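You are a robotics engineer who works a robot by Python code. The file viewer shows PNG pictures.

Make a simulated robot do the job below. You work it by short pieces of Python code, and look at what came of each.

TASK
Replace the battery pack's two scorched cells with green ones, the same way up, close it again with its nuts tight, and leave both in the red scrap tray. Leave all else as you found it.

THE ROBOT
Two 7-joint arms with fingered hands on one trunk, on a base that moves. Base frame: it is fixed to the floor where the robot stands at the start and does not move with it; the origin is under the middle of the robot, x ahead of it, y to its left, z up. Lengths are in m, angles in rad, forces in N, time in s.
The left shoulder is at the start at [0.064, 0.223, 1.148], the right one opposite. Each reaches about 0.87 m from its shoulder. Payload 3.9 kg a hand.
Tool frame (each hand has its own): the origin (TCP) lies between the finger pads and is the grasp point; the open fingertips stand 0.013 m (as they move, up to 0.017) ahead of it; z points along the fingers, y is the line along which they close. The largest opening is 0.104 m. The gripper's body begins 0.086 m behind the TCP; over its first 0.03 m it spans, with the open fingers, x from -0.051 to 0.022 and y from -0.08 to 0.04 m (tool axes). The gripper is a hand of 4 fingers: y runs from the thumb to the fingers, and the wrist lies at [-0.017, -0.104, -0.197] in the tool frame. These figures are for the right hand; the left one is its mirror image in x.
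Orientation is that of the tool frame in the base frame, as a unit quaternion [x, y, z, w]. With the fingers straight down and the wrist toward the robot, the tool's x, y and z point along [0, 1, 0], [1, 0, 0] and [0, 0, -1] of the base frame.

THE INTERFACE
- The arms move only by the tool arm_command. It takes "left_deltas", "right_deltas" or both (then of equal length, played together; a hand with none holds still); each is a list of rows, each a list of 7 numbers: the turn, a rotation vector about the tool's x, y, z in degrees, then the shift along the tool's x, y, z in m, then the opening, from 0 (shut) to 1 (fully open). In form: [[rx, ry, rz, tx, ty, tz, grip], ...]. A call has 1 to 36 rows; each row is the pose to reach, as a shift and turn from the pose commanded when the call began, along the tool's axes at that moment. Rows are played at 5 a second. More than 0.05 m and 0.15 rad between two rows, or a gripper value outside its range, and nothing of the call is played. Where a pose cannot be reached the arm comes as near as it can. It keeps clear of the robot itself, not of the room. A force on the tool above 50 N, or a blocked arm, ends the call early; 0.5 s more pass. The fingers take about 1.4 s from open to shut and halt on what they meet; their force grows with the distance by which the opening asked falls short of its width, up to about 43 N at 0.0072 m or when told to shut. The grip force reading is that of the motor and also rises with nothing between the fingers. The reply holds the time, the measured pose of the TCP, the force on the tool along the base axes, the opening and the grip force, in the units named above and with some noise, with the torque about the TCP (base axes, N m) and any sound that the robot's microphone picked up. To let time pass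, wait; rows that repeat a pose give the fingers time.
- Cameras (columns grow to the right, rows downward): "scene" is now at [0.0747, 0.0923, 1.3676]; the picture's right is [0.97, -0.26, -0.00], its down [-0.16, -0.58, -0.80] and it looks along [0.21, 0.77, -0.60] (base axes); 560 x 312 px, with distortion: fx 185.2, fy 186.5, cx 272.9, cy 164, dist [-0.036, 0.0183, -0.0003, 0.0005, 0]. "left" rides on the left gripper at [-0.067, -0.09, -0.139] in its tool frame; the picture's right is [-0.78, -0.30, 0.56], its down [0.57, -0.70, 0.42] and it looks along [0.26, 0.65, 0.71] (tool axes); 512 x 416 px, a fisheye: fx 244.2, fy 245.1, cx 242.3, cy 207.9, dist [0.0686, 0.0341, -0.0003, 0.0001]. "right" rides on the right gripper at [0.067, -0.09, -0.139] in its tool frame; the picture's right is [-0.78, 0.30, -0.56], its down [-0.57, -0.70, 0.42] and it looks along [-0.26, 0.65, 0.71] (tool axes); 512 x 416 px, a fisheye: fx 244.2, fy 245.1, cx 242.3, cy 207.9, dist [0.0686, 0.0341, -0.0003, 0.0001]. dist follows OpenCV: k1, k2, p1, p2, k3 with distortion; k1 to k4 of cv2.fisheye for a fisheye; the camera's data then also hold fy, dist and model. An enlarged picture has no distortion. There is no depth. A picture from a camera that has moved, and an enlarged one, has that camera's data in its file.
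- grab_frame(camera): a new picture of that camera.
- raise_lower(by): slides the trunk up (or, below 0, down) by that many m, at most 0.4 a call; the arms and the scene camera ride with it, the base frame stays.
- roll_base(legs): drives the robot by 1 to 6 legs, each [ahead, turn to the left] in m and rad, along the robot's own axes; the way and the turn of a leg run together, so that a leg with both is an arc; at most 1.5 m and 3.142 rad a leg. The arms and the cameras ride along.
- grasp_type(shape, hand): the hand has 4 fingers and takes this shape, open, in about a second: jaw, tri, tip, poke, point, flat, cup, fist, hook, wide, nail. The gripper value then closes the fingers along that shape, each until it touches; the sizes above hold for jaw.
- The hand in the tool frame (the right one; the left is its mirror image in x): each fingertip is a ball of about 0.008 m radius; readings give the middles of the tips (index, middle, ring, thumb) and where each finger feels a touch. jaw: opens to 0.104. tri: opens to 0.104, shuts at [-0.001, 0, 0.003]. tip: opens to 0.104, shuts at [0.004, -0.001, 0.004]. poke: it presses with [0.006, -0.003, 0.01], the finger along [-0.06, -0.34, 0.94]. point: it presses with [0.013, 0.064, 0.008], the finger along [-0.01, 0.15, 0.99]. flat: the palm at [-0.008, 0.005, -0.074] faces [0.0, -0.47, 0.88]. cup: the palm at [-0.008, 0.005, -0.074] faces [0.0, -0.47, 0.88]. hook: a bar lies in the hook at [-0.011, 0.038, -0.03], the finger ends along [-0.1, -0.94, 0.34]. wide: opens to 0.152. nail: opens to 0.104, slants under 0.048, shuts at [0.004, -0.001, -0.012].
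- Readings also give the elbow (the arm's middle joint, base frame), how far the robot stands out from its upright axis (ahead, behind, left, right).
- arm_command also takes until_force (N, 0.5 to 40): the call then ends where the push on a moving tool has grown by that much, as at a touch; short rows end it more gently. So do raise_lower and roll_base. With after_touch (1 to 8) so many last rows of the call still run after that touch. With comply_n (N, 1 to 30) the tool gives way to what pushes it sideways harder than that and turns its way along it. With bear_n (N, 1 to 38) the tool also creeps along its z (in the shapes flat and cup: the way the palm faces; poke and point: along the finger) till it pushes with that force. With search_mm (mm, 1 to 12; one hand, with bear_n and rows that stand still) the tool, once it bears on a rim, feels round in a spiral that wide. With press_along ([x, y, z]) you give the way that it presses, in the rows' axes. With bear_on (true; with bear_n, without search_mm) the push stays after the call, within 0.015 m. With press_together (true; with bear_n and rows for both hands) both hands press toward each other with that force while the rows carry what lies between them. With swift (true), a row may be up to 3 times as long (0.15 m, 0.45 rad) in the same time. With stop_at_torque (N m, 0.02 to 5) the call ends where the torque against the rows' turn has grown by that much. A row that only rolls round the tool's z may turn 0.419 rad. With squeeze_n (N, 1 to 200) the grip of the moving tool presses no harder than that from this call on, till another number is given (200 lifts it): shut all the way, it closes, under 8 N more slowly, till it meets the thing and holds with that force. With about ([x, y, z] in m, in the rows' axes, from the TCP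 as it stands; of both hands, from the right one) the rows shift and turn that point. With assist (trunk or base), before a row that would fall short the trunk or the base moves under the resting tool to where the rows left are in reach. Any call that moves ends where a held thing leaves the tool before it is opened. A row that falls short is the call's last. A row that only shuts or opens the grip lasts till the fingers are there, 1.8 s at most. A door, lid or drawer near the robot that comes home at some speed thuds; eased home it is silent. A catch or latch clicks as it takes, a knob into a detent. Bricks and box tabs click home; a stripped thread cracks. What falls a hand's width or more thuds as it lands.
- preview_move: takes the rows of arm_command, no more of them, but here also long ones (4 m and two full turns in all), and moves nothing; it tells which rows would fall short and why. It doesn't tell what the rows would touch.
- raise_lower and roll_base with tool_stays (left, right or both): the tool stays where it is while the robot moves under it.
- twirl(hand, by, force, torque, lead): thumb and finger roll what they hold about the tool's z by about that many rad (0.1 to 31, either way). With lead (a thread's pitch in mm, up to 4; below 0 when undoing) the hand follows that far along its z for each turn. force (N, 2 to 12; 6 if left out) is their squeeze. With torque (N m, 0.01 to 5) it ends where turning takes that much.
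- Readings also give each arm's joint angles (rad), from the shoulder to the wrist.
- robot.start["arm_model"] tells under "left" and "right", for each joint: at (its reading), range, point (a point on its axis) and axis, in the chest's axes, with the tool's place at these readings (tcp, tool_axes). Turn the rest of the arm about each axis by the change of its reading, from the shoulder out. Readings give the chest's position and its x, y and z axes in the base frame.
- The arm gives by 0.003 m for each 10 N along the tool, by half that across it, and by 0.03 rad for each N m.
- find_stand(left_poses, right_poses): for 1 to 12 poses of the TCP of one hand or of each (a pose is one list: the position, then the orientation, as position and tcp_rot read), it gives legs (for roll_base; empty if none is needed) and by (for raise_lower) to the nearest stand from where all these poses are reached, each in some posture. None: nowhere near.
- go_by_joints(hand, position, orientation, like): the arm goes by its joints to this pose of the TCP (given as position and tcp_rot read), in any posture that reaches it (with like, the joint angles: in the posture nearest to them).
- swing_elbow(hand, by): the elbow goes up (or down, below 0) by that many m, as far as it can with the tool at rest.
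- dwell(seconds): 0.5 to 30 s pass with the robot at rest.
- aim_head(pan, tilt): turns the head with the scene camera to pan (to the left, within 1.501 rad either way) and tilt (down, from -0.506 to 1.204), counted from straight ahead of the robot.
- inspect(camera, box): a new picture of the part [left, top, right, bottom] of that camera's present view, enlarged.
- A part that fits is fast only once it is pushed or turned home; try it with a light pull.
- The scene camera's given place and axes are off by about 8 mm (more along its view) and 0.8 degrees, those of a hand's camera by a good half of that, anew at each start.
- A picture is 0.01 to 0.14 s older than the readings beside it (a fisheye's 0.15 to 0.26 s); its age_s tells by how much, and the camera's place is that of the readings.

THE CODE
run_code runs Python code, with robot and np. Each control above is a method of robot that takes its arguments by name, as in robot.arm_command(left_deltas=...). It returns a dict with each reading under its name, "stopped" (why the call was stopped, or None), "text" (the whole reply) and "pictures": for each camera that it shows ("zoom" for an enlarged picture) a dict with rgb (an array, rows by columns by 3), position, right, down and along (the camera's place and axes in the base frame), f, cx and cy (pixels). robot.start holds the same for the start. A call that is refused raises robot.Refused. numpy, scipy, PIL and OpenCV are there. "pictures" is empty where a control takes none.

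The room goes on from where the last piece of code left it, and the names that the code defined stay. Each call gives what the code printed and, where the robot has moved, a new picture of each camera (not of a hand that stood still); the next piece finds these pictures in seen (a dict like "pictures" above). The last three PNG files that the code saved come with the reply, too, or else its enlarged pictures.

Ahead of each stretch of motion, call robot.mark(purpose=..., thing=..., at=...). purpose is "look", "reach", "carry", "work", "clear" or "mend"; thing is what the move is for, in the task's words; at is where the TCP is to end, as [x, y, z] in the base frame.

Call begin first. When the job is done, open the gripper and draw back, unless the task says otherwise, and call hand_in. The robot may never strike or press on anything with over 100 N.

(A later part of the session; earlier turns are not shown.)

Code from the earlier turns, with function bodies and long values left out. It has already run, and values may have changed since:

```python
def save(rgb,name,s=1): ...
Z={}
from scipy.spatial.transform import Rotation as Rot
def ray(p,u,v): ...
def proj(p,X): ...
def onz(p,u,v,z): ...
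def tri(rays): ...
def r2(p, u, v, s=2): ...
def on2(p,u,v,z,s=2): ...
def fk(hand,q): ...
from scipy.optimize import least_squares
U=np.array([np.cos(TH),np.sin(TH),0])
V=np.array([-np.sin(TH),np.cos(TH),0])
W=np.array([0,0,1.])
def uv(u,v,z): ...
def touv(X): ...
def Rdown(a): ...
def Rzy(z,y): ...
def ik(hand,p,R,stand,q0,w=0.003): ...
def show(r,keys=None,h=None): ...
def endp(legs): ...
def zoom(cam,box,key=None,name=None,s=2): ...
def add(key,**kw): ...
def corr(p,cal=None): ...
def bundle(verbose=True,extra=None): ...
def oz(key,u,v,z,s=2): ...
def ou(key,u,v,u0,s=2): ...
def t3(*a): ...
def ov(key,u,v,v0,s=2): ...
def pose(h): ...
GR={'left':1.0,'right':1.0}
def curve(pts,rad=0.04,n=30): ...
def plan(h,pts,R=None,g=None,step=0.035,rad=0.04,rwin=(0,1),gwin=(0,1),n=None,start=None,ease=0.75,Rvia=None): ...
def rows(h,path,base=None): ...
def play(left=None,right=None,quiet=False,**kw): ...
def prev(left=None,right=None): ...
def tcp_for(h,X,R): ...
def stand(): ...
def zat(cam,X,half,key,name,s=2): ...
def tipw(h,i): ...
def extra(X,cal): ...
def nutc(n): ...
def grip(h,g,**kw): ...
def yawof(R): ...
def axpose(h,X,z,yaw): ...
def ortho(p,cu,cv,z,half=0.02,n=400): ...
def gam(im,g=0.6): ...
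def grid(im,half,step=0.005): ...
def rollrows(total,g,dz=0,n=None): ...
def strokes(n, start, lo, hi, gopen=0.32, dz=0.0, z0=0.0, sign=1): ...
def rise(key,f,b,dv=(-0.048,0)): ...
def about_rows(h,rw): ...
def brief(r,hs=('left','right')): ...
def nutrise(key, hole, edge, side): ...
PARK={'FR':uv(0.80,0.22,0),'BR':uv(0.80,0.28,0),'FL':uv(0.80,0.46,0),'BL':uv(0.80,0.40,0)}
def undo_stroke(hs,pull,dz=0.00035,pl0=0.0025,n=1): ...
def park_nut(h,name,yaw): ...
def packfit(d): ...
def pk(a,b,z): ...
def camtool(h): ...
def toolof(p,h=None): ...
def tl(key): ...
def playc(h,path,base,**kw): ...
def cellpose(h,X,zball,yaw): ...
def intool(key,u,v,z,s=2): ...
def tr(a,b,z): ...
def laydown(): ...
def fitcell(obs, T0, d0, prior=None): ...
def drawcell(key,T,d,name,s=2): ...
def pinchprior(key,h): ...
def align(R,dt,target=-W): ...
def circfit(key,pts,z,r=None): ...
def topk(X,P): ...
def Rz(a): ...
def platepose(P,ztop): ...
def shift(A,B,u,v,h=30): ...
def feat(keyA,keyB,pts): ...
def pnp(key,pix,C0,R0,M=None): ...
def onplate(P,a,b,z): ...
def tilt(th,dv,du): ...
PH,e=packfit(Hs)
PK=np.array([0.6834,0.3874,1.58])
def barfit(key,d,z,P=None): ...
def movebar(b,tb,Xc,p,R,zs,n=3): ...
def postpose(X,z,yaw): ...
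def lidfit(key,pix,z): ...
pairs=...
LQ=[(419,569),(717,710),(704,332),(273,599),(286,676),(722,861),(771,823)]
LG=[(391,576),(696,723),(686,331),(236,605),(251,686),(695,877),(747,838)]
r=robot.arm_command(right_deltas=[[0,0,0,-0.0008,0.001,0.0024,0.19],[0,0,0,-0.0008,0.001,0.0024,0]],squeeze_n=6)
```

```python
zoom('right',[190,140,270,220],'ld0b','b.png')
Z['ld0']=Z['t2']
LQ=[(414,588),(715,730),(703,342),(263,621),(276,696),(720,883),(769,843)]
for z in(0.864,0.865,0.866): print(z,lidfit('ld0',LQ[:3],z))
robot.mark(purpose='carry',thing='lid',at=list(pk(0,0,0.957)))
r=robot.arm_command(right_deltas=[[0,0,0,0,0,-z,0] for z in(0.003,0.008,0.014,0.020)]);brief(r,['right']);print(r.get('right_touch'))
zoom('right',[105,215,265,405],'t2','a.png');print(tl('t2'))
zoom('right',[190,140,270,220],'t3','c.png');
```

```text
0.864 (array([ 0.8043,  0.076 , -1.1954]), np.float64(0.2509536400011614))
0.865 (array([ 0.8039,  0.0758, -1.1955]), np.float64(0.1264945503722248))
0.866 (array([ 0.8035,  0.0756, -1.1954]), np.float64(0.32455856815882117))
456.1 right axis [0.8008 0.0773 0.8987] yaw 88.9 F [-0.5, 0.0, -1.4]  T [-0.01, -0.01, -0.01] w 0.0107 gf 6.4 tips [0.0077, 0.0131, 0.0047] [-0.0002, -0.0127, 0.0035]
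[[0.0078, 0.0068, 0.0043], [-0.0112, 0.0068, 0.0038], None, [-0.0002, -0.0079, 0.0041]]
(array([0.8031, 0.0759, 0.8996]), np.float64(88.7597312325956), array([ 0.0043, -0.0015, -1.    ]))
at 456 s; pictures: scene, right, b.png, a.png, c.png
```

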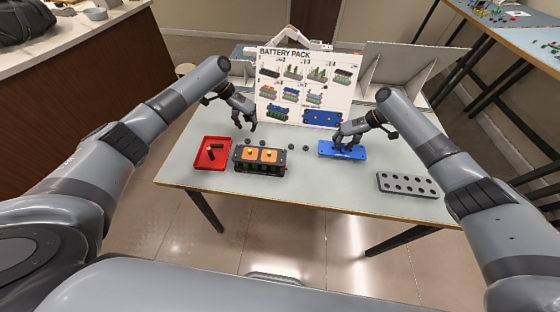

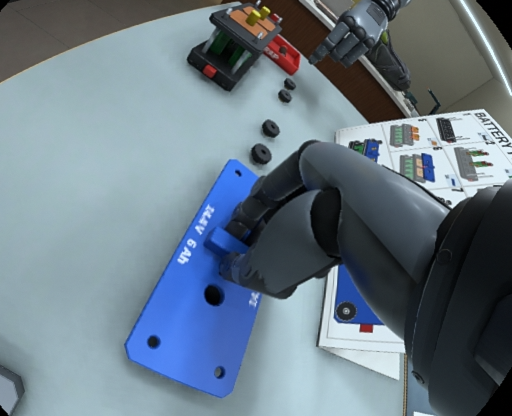

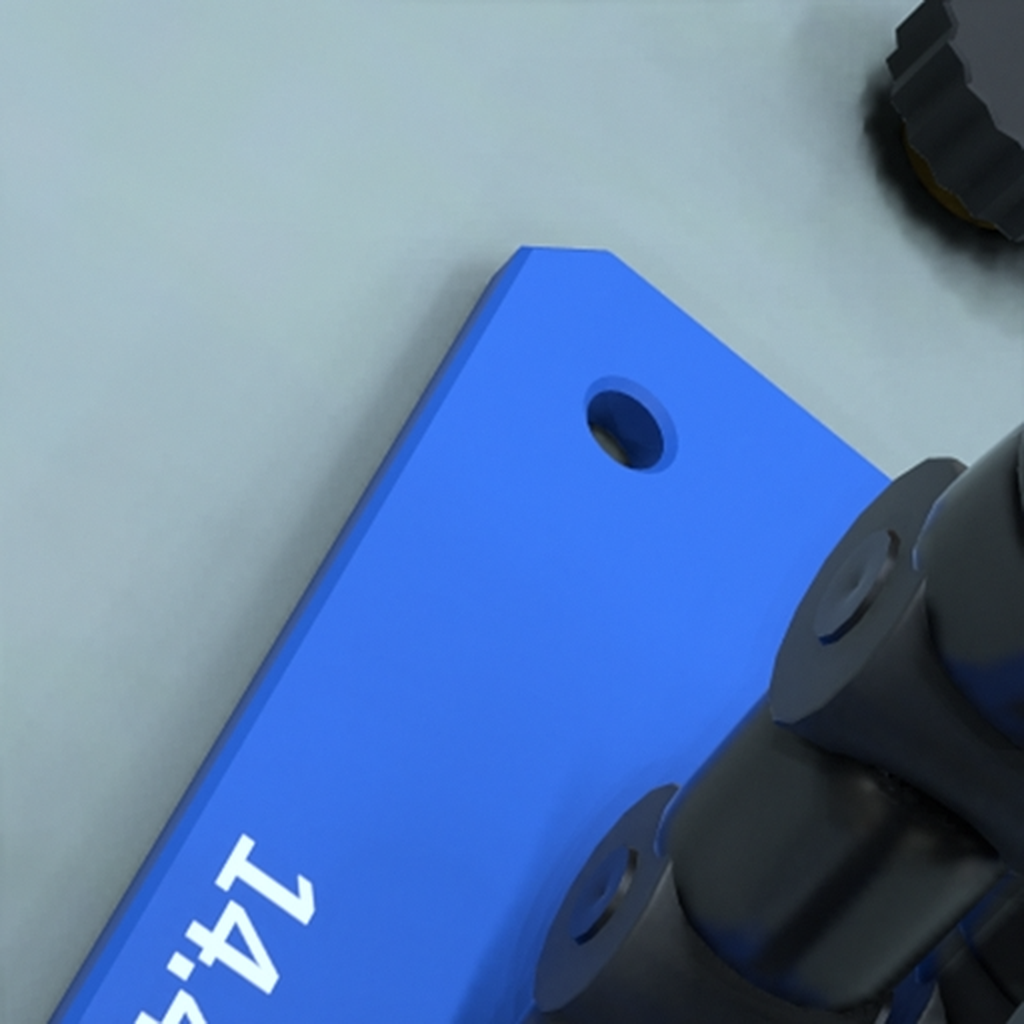

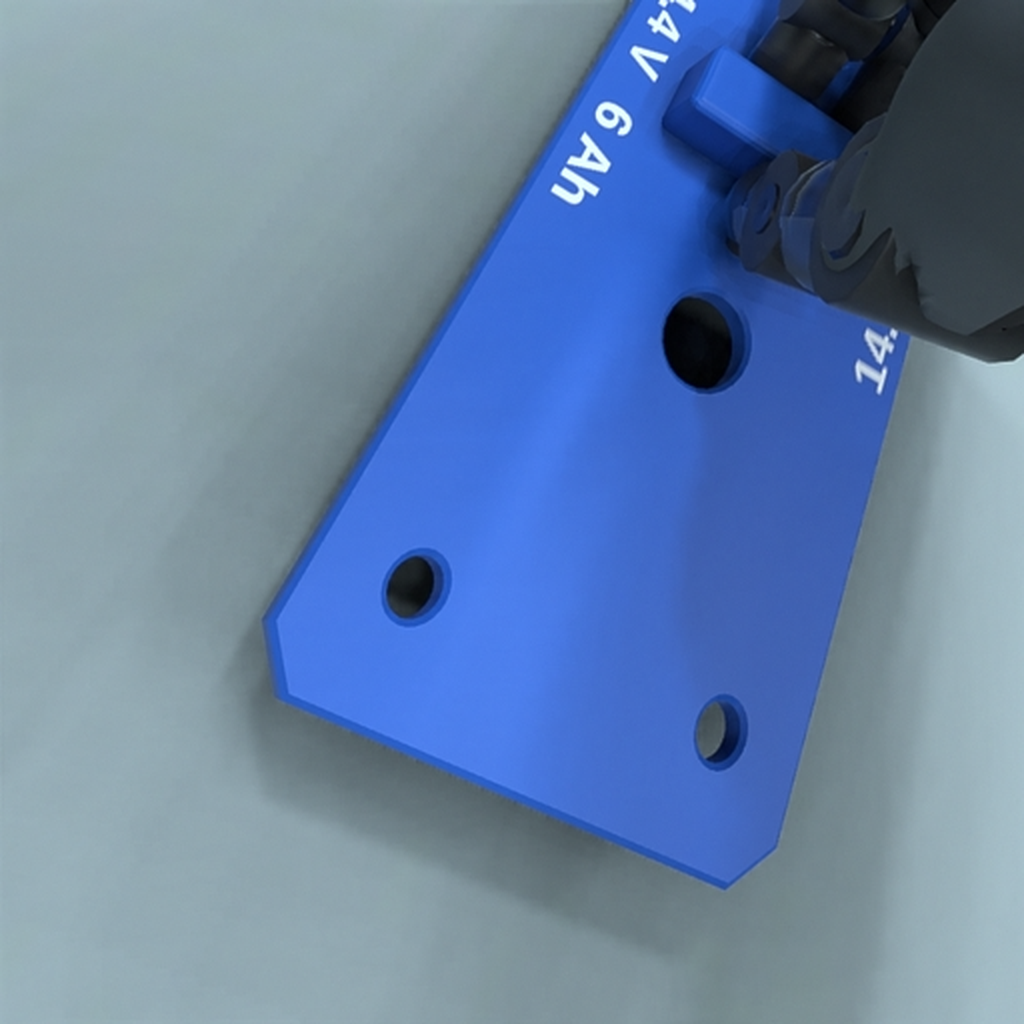

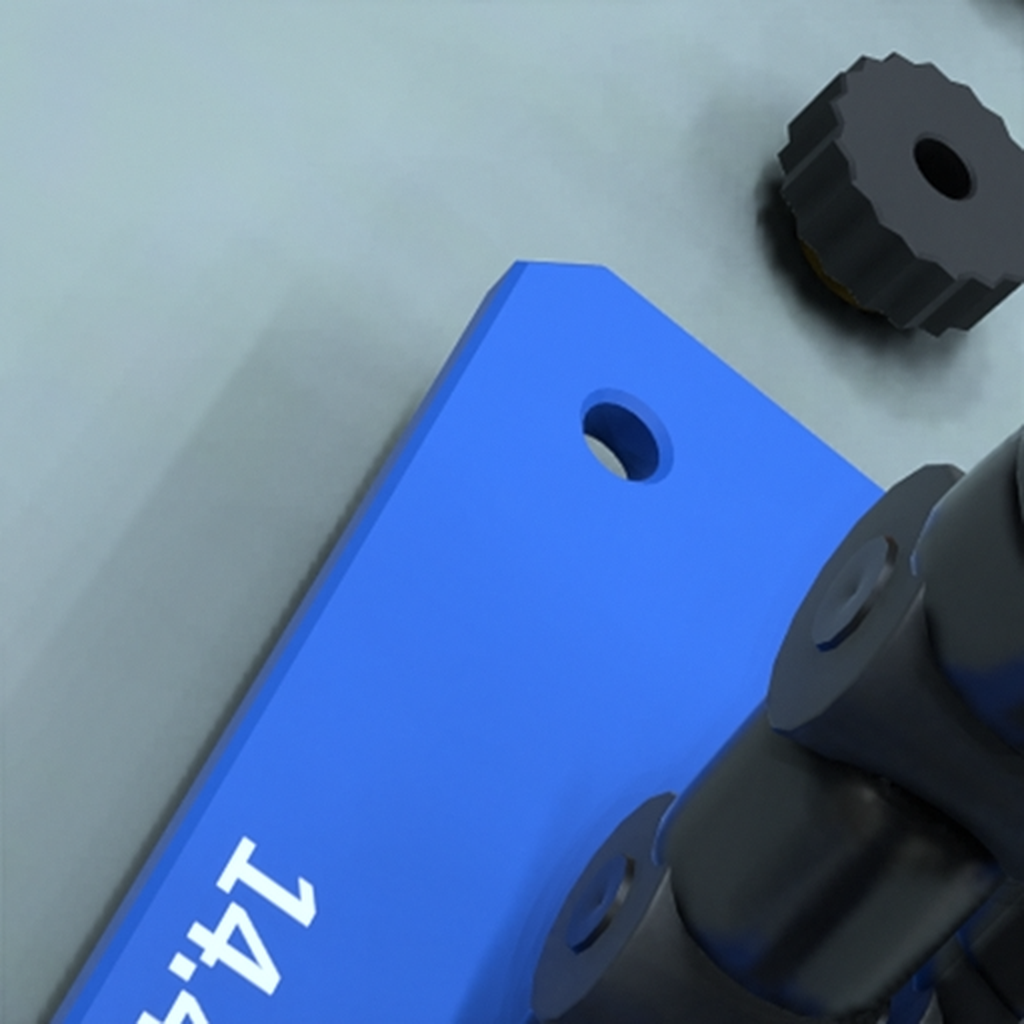

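```python
PLd,_=lidfit('ld0',LQ[:3],0.865)
Rw=Rz(PLd[2])@np.c_[U,V,W];Cw=uv(PLd[0],PLd[1],0.865)
p0,R0=toolof(Z['ld0']);Ct=R0.T@(Cw-p0);Rpt=R0.T@Rw
def tmodel(key,q):
    p,R=toolof(Z[key]);o,d=r2(corr(Z[key]),*q);o=Rpt.T@(R.T@(o-p)-Ct);d=Rpt.T@R.T@d;return o-d*o[2]/d[2]
LMOD=[tmodel('ld0',q) for q in LQ[:3]]+[tmodel('ld0b',(630,424))];print(np.array(LMOD)*1000)
def pnpt(obs,C0,R0):
    def f(x):
        Rq=Rot.from_rotvec(x[3:]).as_matrix()@R0;out=[]
        for key,m,q in obs:
            p,R=toolof(Z[key]);o,d=r2(corr(Z[key]),*q);X=p+R@(C0+x[:3]+Rq@m);out+=list(np.cross(X-o,d)*1000)
        return out
    s=least_squares(f,np.zeros(6),x_scale=[1e-3]*3+[1e-2]*3);print('rms mm',np.sqrt(np.mean(np.array(s.fun)**2)))
    return C0+s.x[:3],Rot.from_rotvec(s.x[3:]).as_matrix()@R0
Ct0,Rpt0=Ct.copy(),Rpt.copy()
Ct,Rpt=pnpt([('t2',LMOD[0],(416,587)),('t2',LMOD[1],(720,732)),('t2',LMOD[2],(706,342)),('t3',LMOD[3],(626,436))],Ct,Rpt)
print(Ct0,Ct,np.degrees(Rot.from_matrix(Rpt@Rpt0.T).as_rotvec()))
p,R=toolof(Z['t2'])
pt,Rt=platepose(PK,0.971)
pa=plan('right',[p+W*0.05+V*0.02,np.r_[(p+V*0.11-U*0.045)[:2],0.997],np.r_[pt[:2],0.997],pt],Rt,0.0,rwin=(0.1,0.7),step=0.024,rad=0.025,start=(p,R,0.0))
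print(len(pa),[np.round(touv(a[0]),3) for a in pa])
r=playc('right',pa,(p,R));print(r.get('right_touch'))
zoom('right',[105,215,265,405],'t2','a.png');print(tl('t2'))
zoom('right',[190,140,270,220],'t3')
zat('scene',pk(0,0.0,0.95),28,'t4','b.png')
zat('left',pk(0,0.06,0.955),75,'t1','c.png');
```

```text
[[-24.0935 -79.9608   0.    ]
 [ 24.0686 -79.9132   0.    ]
 [  0.0248 -34.126    0.    ]
 [-24.1055  81.1642   0.    ]]
rms mm 0.03207439354299466
[-0.0008 -0.001   0.0146] [-0.001  -0.001   0.0144] [ 0.8181 -0.7609  0.1962]
22 [array([0.803, 0.078, 0.905]), array([0.803, 0.082, 0.914]), array([0.803, 0.086, 0.925]), array([0.802, 0.093, 0.939]), array([0.799, 0.104, 0.951]), array([0.792, 0.118, 0.961]), array([0.784, 0.135, 0.97 ]), array([0.775, 0.153, 0.98 ]), array([0.765, 0.172, 0.989]), array([0.756, 0.192, 0.996]), array([0.747, 0.215, 0.997]), array([0.739, 0.237, 0.997]), array([0.731, 0.259, 0.997]), array([0.723, 0.281, 0.997]), array([0.715, 0.301, 0.997]), array([0.708, 0.321, 0.997]), array([0.701, 0.339, 0.997]), array([0.695, 0.355, 0.997]), array([0.69 , 0.369, 0.997]), array([0.686, 0.38 , 0.996]), array([0.683, 0.388, 0.991]), array([0.683, 0.388, 0.985])]
460.8 right axis [0.6799 0.3869 0.984 ] yaw 91.6 F [0.1, 0.7, -1.4]  T [-0.01, 0.03, 0.03] w 0.0107 gf 6.8 tips [0.0077, 0.0131, 0.0047] [-0.0002, -0.0127, 0.0035]
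[[0.0075, 0.007, 0.0043], [-0.0104, 0.0068, 0.0037], None, [-0.0002, -0.0067, 0.0027]]
(array([0.6829, 0.3882, 0.9853]), np.float64(91.52743501419279), array([-0.0154,  0.0114, -0.9998]))
at 461 s; pictures: scene, right, a.png, b.png, c.png
```

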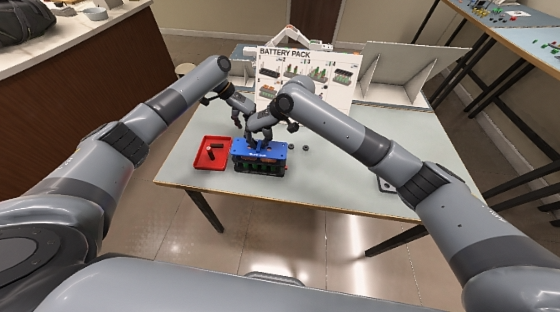

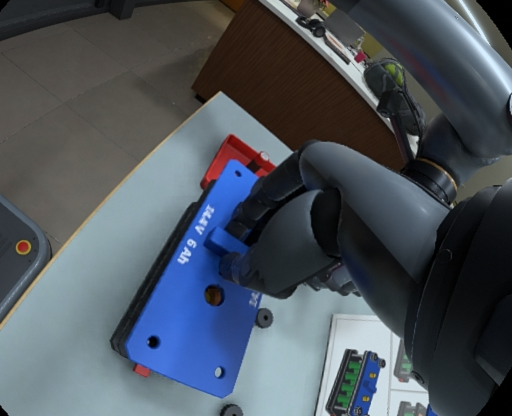

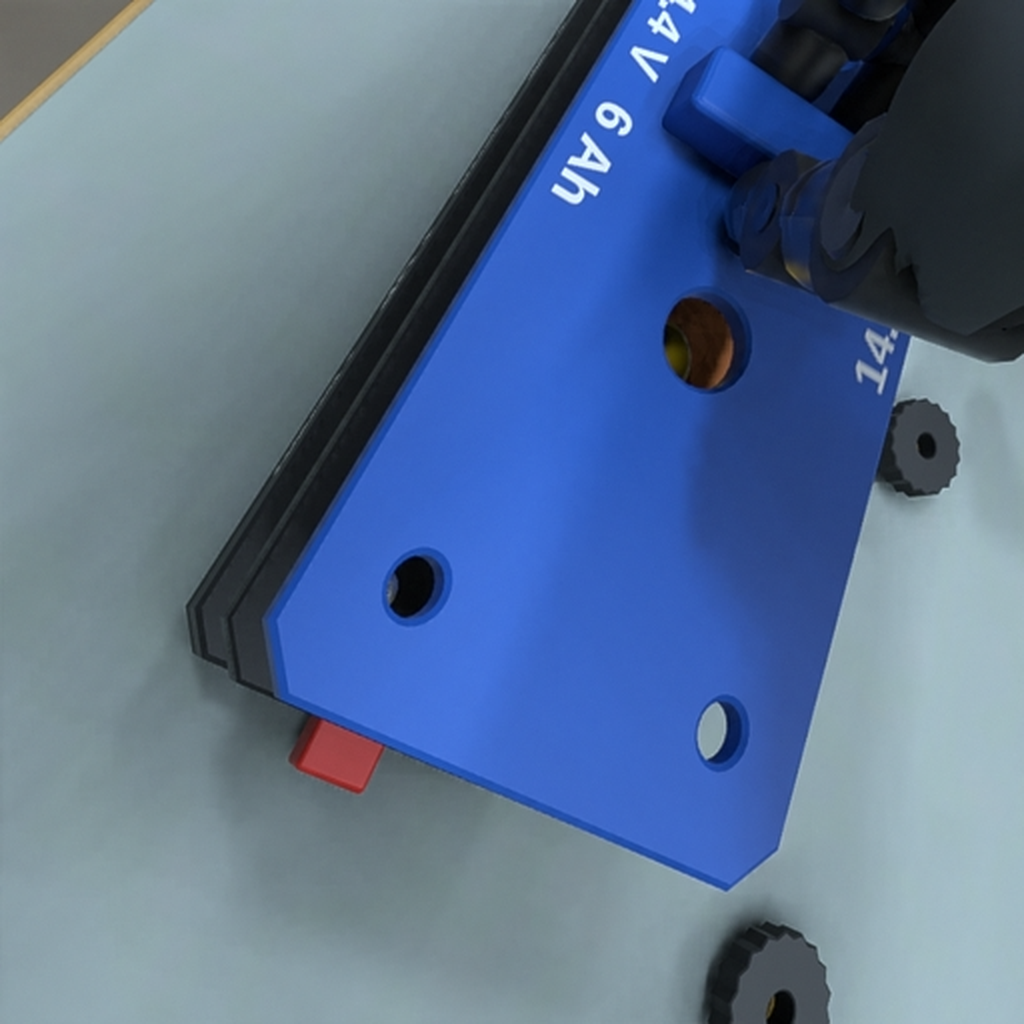

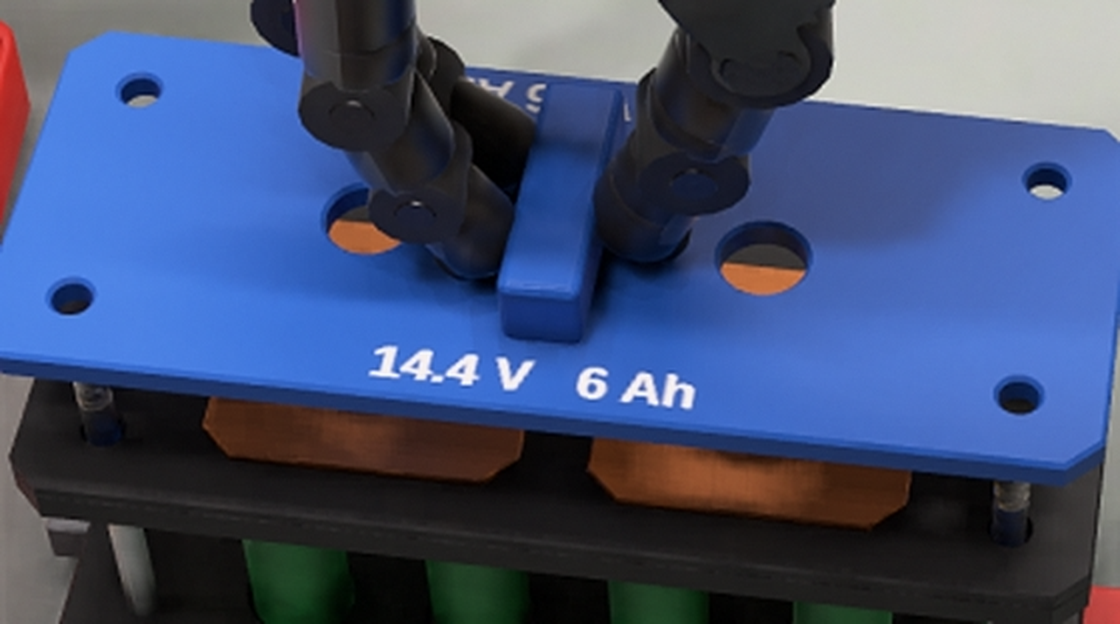

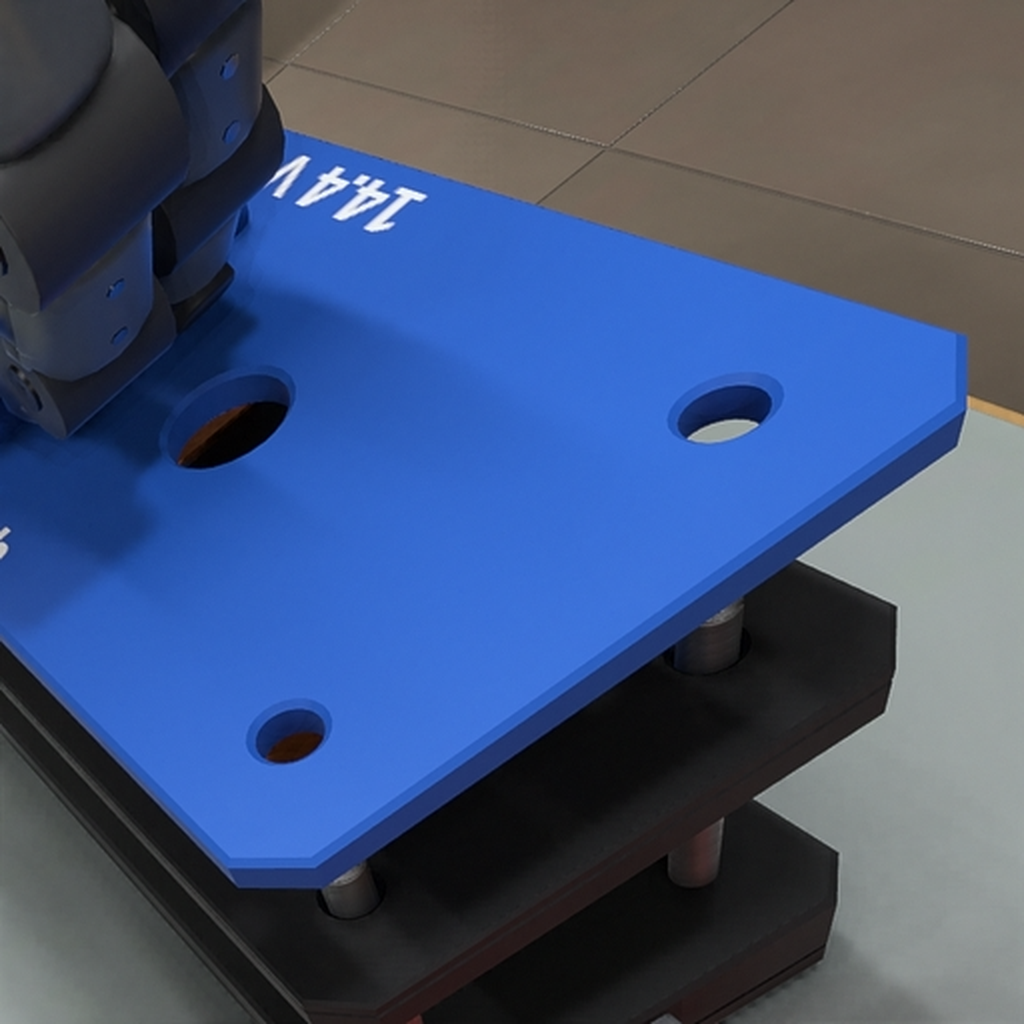

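```python
for nm,a,b in[('lidFL',(71,297),(726,408)),('lidBL',(139,89),(289,732)),('lidpostL',(366,219),(228,416)),('plateFL',(103,428),(707,652))]:
    X,e=t3(('t4',)+a,('t1',)+b);print(nm,np.round(topk(X,PH),1),round(X[2],4),round(e[0],2))
print('plateBL left only',topk(oz('t1',351,897,0.9351),PH),'FL',topk(oz('t1',707,652,0.9351),PH))
for nm,a,b in[('lidFR',(1020,396),(417,587)),('lidBR',(1047,180),(722,733)),('lidpostR',(764,258),(708,340))]:
    X,e=t3(('t4',)+a,('t2',)+b);print(nm,np.round(topk(X,PH),1),round(X[2],4),round(e[0],2))
for z in(0.969,0.970,0.971,0.972): print(z,packfit({'FL':oz('t4',71,297,z),'BL':oz('t4',139,89,z),'FR':oz('t4',1020,396,z),'BR':oz('t4',1047,180,z)}))
print('plate holes scene',topk(oz('t4',103,428,0.9357),PH),topk(oz('t4',1010,530,0.9357),PH))
p,R=toolof(Z['t2']);print('by hand pose',touv(p+R@Ct),touv(R@Rpt[:,2]))
print('right cam plate corner',oz('t2',229,618,0.9357),oz('lidg',236,605,0.9427),oz('t2',263,621,0.971))
```

```text
lidFL [-23.9  79.3] 0.972 0.79
lidBL [24.8 79.2] 0.9714 1.11
lidpostL [ 0.1 33.6] 0.9727 1.36
plateFL [-23.1  79.6] 0.9349 0.64
plateBL left only [25.8258 79.1039] FL [-22.6814  79.1506]
lidFR [-24.5 -79.7] 0.9731 0.03
lidBR [ 23.1 -79.9] 0.9733 0.11
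lidpostR [  0.2 -33.8] 0.9718 0.03
0.969 (array([0.6857, 0.3878, 1.8662]), np.float64(0.5051404239582169))
0.97 (array([0.6849, 0.3876, 1.8662]), np.float64(0.3397386056024909))
0.971 (array([0.684 , 0.3874, 1.8662]), np.float64(0.30794896406149963))
0.972 (array([0.6832, 0.3872, 1.8662]), np.float64(0.4756054366494289))
plate holes scene [-24.0548  79.8886] [-24.3763 -80.1197]
by hand pose [0.6837 0.3874 0.9709] [0.003  0.0006 1.    ]
right cam plate corner [0.6479 0.2971 0.9357] [0.6478 0.2972 0.9427] [0.6472 0.2974 0.971 ]
at 461 s; pictures: none, as the robot has not moved
```

```python
p,R=toolof(Z['t2'])
sh=uv(0.0004,0,0);R1=Rz(-0.15)@R
path=[(p+sh-W*d,R1,0.0) for d in(0.004,0.008,0.011,0.014,0.017,0.020,0.023,0.026,0.0285,0.031,0.033)]
r=playc('right',path,(p,R),until_force=3);print(r.get('right_touch'))
zoom('right',[105,215,265,405],'t2','a.png');print(tl('t2'))
zat('scene',pk(0,0.0,0.94),28,'t4','b.png')
zat('left',pk(0,0.06,0.945),75,'t1','c.png');
```

```text
463.6 right axis [0.6801 0.3878 0.9572] yaw 91.6 F [-0.3, 0.1, 0.8]  T [0.0, 0.0, -0.02] w 0.0116 gf 6.1 tips [0.0077, 0.0131, 0.0047] [-0.0002, -0.0127, 0.0035]
STOPPED stopped in row 11 (right hand): the force on the tool changed by as much as was asked; the commanded pose now lies on the row's line, as far along as the tool got
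[[0.0082, 0.0067, 0.004], [-0.0114, 0.0073, 0.0037], None, [0.0011, -0.0073, 0.004]]
(array([0.6831, 0.3889, 0.9561]), np.float64(91.4881280442527), array([-0.0165,  0.0097, -0.9998]))
at 464 s; pictures: scene, right, a.png, b.png, c.png
```

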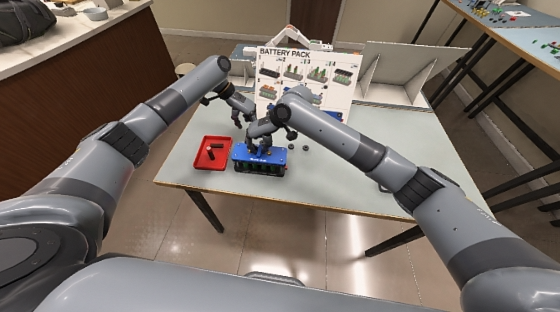

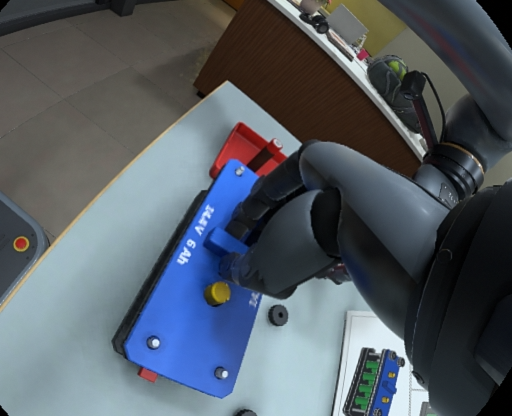

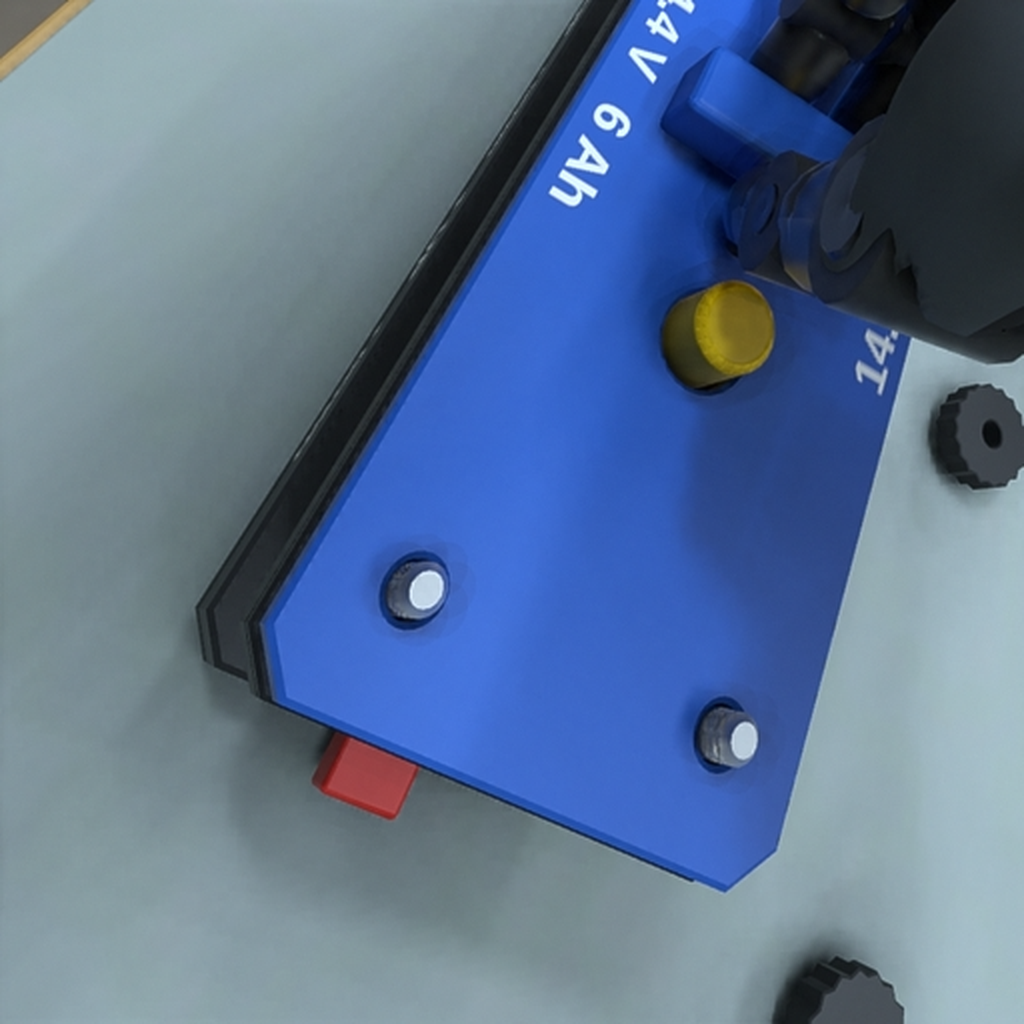

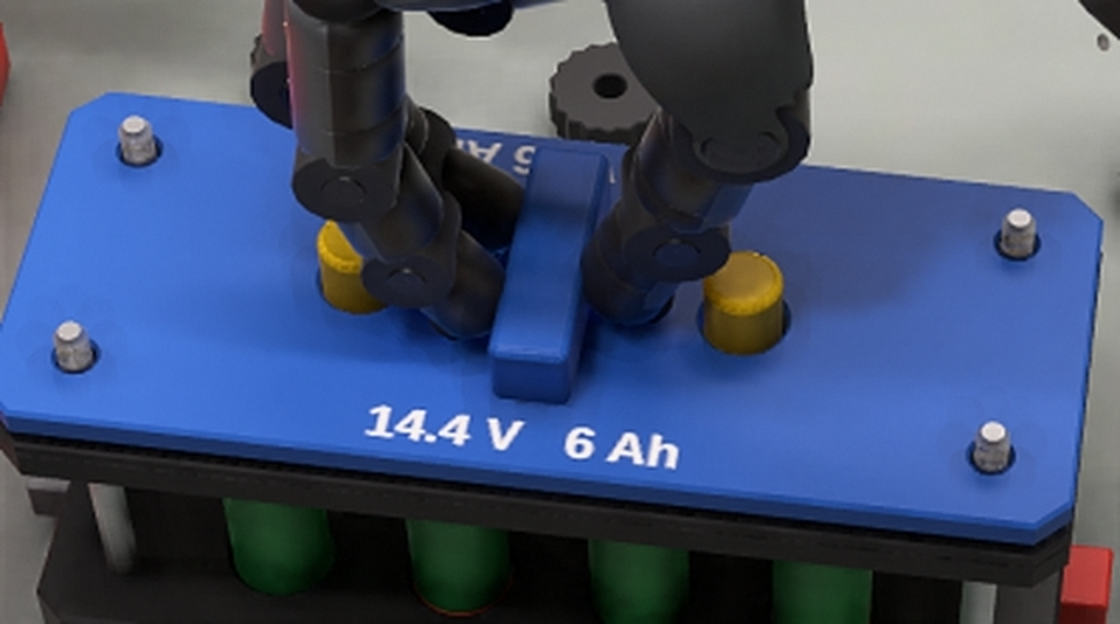

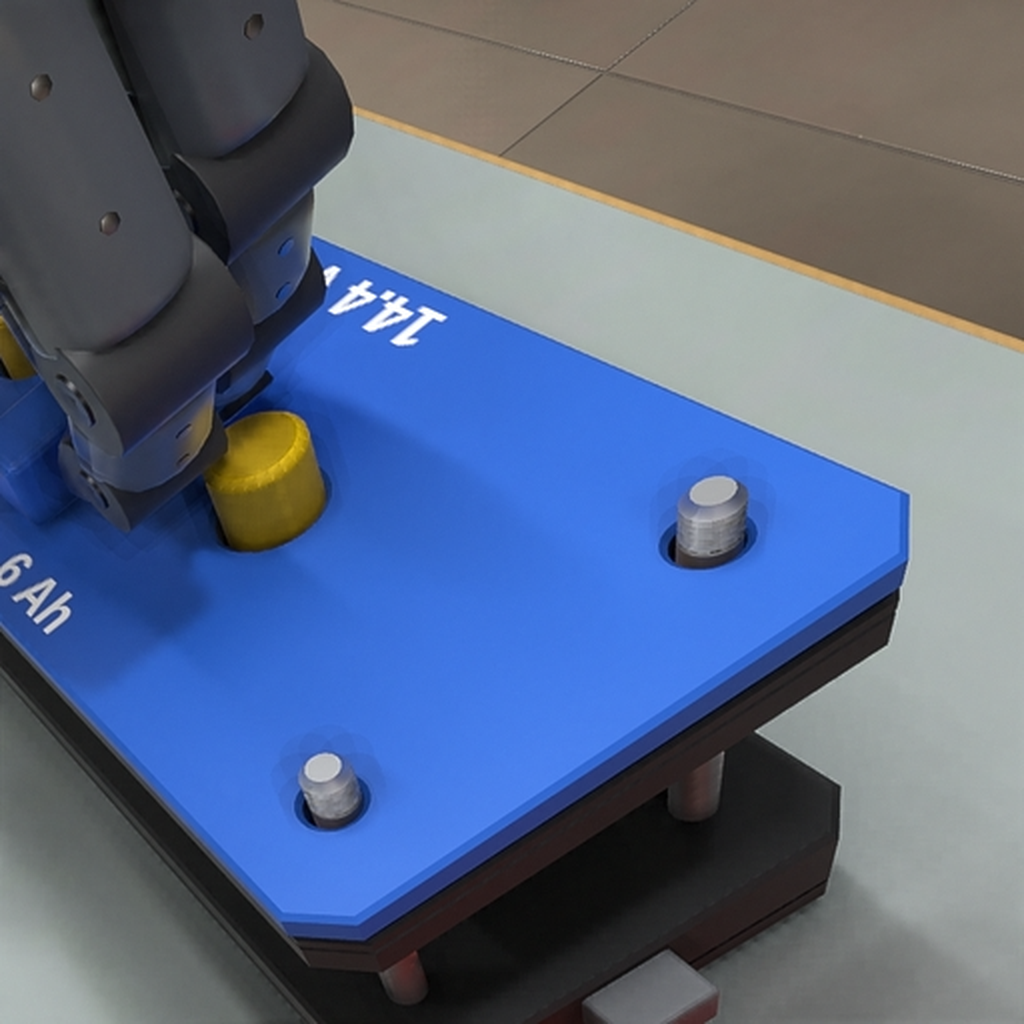

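```python
robot.mark(purpose='clear',thing='lid',at=list(pose('right')[0]+W*0.045))
GR['right']=0.17
r=robot.arm_command(right_deltas=[[0,0,0,0,0,0,0.17]]);brief(r,['right'])
p0,R0=pose('right')
pt,Rt=axpose('right',PARK['BR'],0.94,90)
robot.mark(purpose='reach',thing='nut',at=list(np.r_[pt[:2],0.875]))
pa=plan('right',[p0+W*0.04,np.r_[pt[:2],0.99],pt],Rt,0.6,rwin=(0.2,0.9),gwin=(0.35,0.95),rad=0.03,step=0.03)
r=play(right=pa,quiet=True)
r=robot.grasp_type(shape='tip',hand='right');brief(r);GR['right']=1.0
zat('right',PARK['BR'],45,'t2','a.png');print(tl('t2'))
zat('left',PARK['FL'],45,'t1','b.png');print(tl('t1'))
zat('scene',pk(0,0.0,0.94),30,'t4','c.png');
```

```text
464.6 right axis [0.6802 0.3881 0.9573] yaw 91.6 F [-0.2, 0.9, 0.6] [-0.31, -0.02, 1.05] T [-0.02, -0.01, 0.01] w 0.0165 gf 0.1 tips [0.0077, 0.0157, 0.0037] [0.0, -0.0156, 0.002]
right uvz [0.8038 0.282  0.94  ] err mm [-0.1582  0.4682  0.    ] rot err deg [0.3622 0.1988 0.3576] stopped None
468.2 left axis [0.7995 0.4649 0.9448] yaw -90.2 F [0.4, -0.2, 0.0]  T [-0.02, -0.02, 0.0] w 0.0348 gf 0.0 tips [-0.0084, 0.0242, 0.0039] [-0.0009, -0.0257, 0.0034]
468.2 right axis [0.8002 0.2817 0.9402] yaw 90.4 F [-0.5, -0.6, 0.4]  T [0.02, 0.0, 0.0] w 0.0941 gf 0.1 tips [0.0119, 0.0569, 0.0039] [0.0, -0.06, 0.0004]
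(array([0.8048, 0.2833, 0.9405]), np.float64(90.27463917490552), array([-0.0032,  0.0104, -0.9999]))
(array([0.8031, 0.4627, 0.9461]), np.float64(-90.06613247706609), array([-0.0001, -0.0025, -1.    ]))
at 469 s; pictures: scene, right, a.png, b.png, c.png
```

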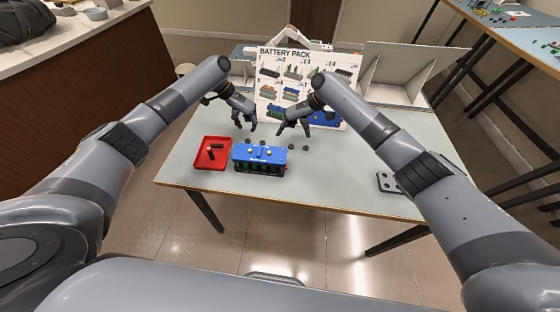

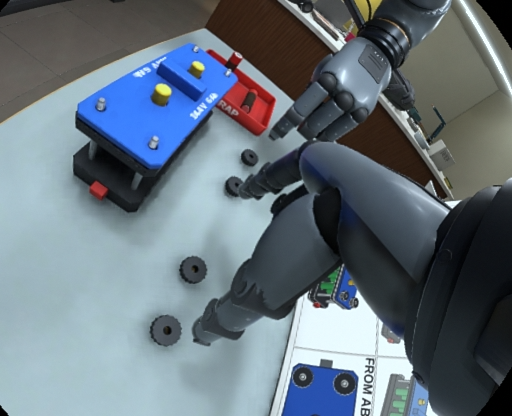

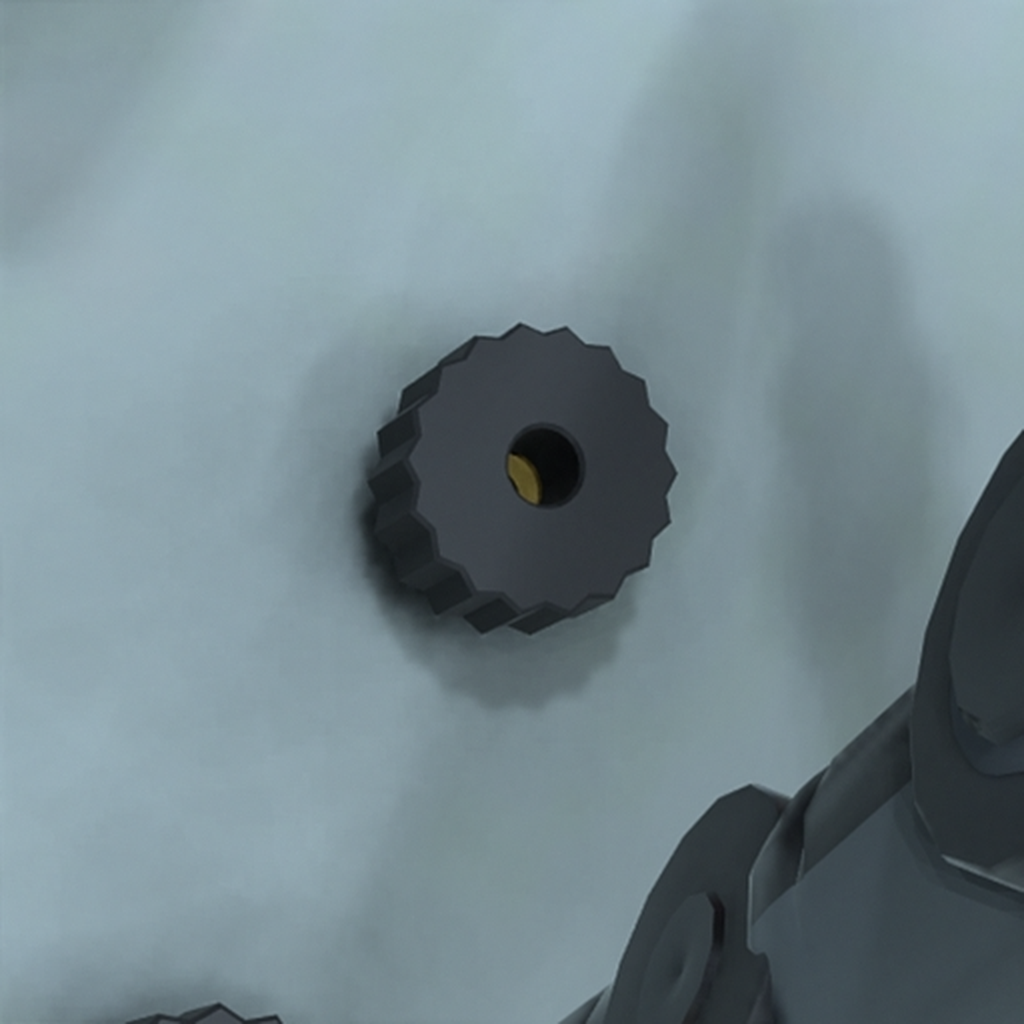

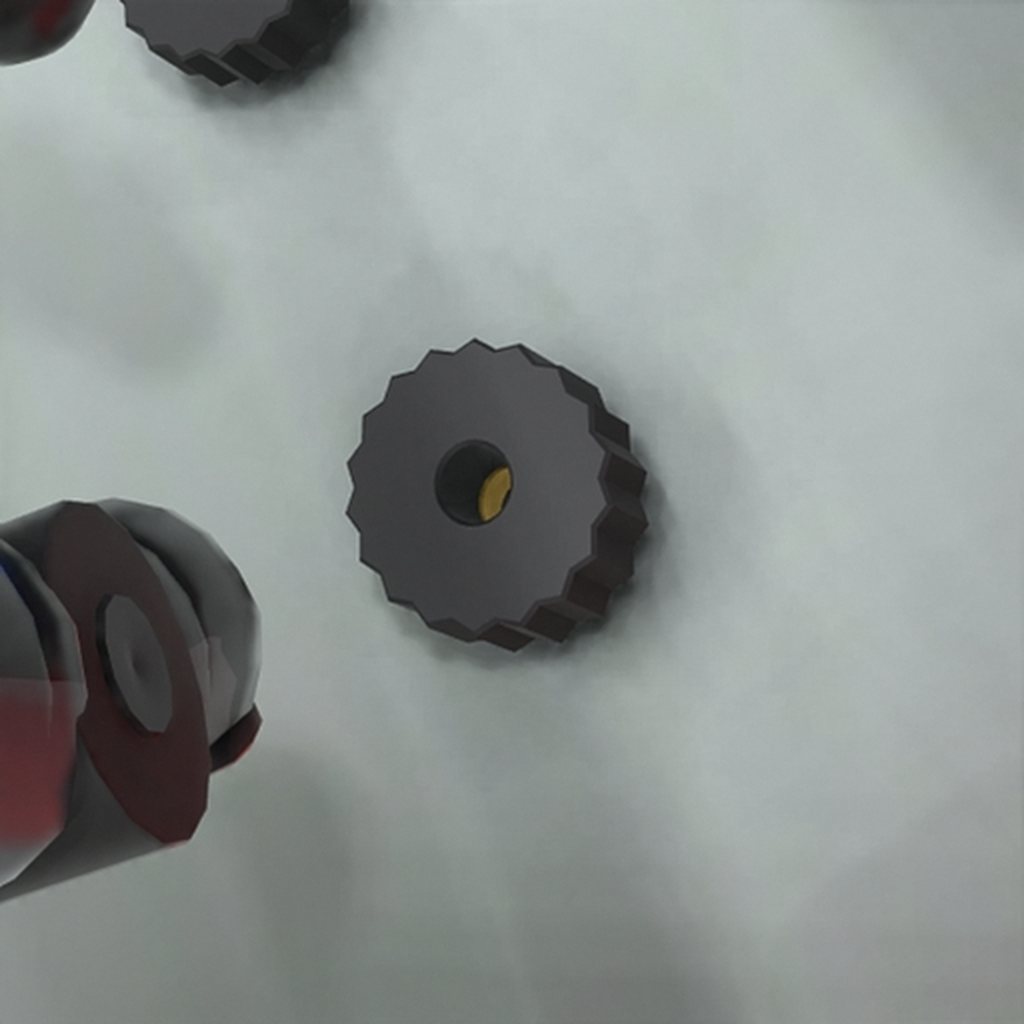

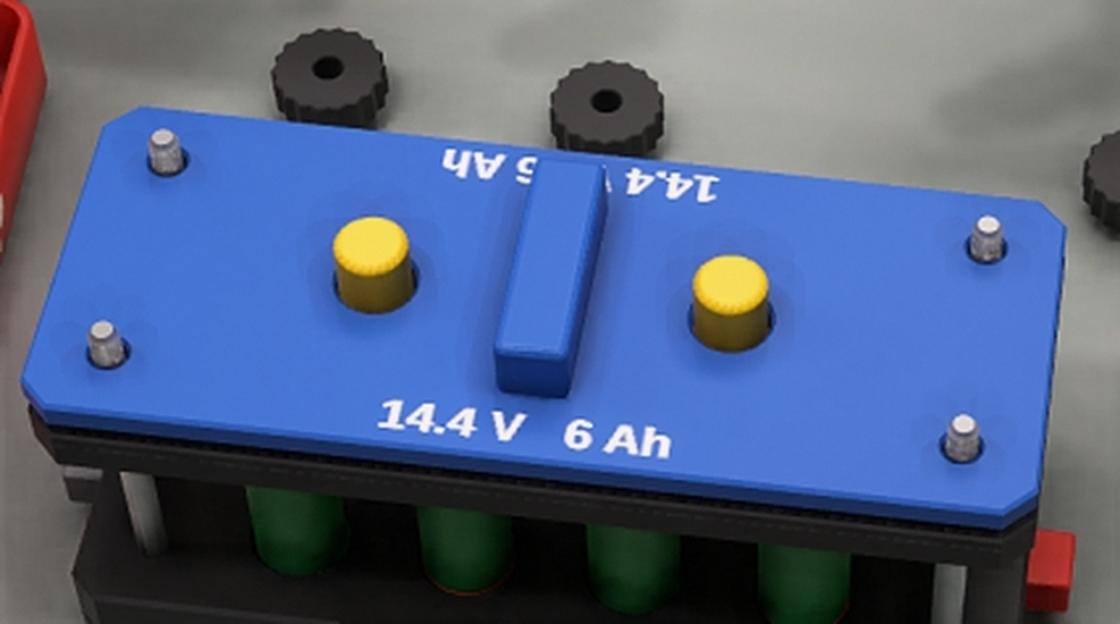

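```python
S={'BL':oz('t4',162,137,0.951),'FL':oz('t4',102,329,0.951),'BR':oz('t4',988,224,0.951),'FR':oz('t4',964,423,0.951)}
print(packfit(S))
NR=oz('t2',545,466,0.873);NL=oz('t1',474,483,0.873);print(NR,NL,t3(('t1',474,483),('t4',328,67)))
print(circfit('t2',[(520,323),(677,473),(650,565),(409,458),(476,337),(521,608)],0.873),circfit('t1',[(476,339),(347,464),(361,562),(473,633),(606,452),(521,346)],0.873))
def both(paL,paR,bL,bR,**kw):
    n=max(len(paL),len(paR));paL=paL+[paL[-1]]*(n-len(paL));paR=paR+[paR[-1]]*(n-len(paR))
    GR['left']=paL[-1][2];GR['right']=paR[-1][2]
    r=robot.arm_command(left_deltas=rows('left',paL,bL[:2]),right_deltas=rows('right',paR,bR[:2]),**kw);brief(r);return r
bR=toolof(Z['t2'])+(1.0,);bL=toolof(Z['t1'])+(0.34,)
ptR,RtR=axpose('right',uv(*NR),0.882,90);ptL,RtL=axpose('left',uv(*NL),0.882,-90)
robot.mark(purpose='reach',thing='nuts',at=list(ptR-W*0.008))
paR=plan('right',[ptR+W*0.025,ptR],RtR,0.34,n=8,rad=0.01,gwin=(0,0.5),start=bR)
paL=plan('left',[ptL+W*0.025,ptL],RtL,0.34,n=8,rad=0.01,start=bL)
r=both(paL,paR,bL,bR)
NB={'right':[195,205,285,295],'left':[200,210,290,300]}
zoom('right',NB['right'],'t2','a.png');print(tl('t2'))
zoom('left',NB['left'],'t1','b.png');print(tl('t1'))
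```

```text
(array([0.6837, 0.3877, 1.6395]), np.float64(0.1724855071621456))
[0.7997 0.2816 0.873 ] [0.7997 0.4643 0.873 ] (array([0.7992, 0.4647, 0.8726]), array([0.7766, 0.7766]))
(array([0.7998, 0.2819, 0.0128]), np.float64(0.15168955064186368)) (array([0.7998, 0.4641, 0.0128]), np.float64(0.06726918250775545))
470.6 left axis [0.801  0.4657 0.8801] yaw -90.2 F [-0.8, 0.9, 0.6]  T [-0.02, -0.03, -0.03] w 0.0348 gf 0.0 tips [-0.0084, 0.0242, 0.0039] [-0.0009, -0.0257, 0.0034]
470.6 right axis [0.8002 0.281  0.8805] yaw 89.8 F [-0.2, -0.2, -1.4]  T [0.03, -0.03, 0.0] w 0.0355 gf 0.1 tips [0.0092, 0.0215, 0.004] [-0.0001, -0.0271, 0.002]
(array([0.8036, 0.281 , 0.8812]), np.float64(89.81752934887433), array([-0.0021, -0.0079, -1.    ]))
(array([0.8036, 0.4643, 0.8816]), np.float64(-90.09665260494123), array([-0.0022, -0.0035, -1.    ]))
at 471 s; pictures: scene, right, left, a.png, b.png
```

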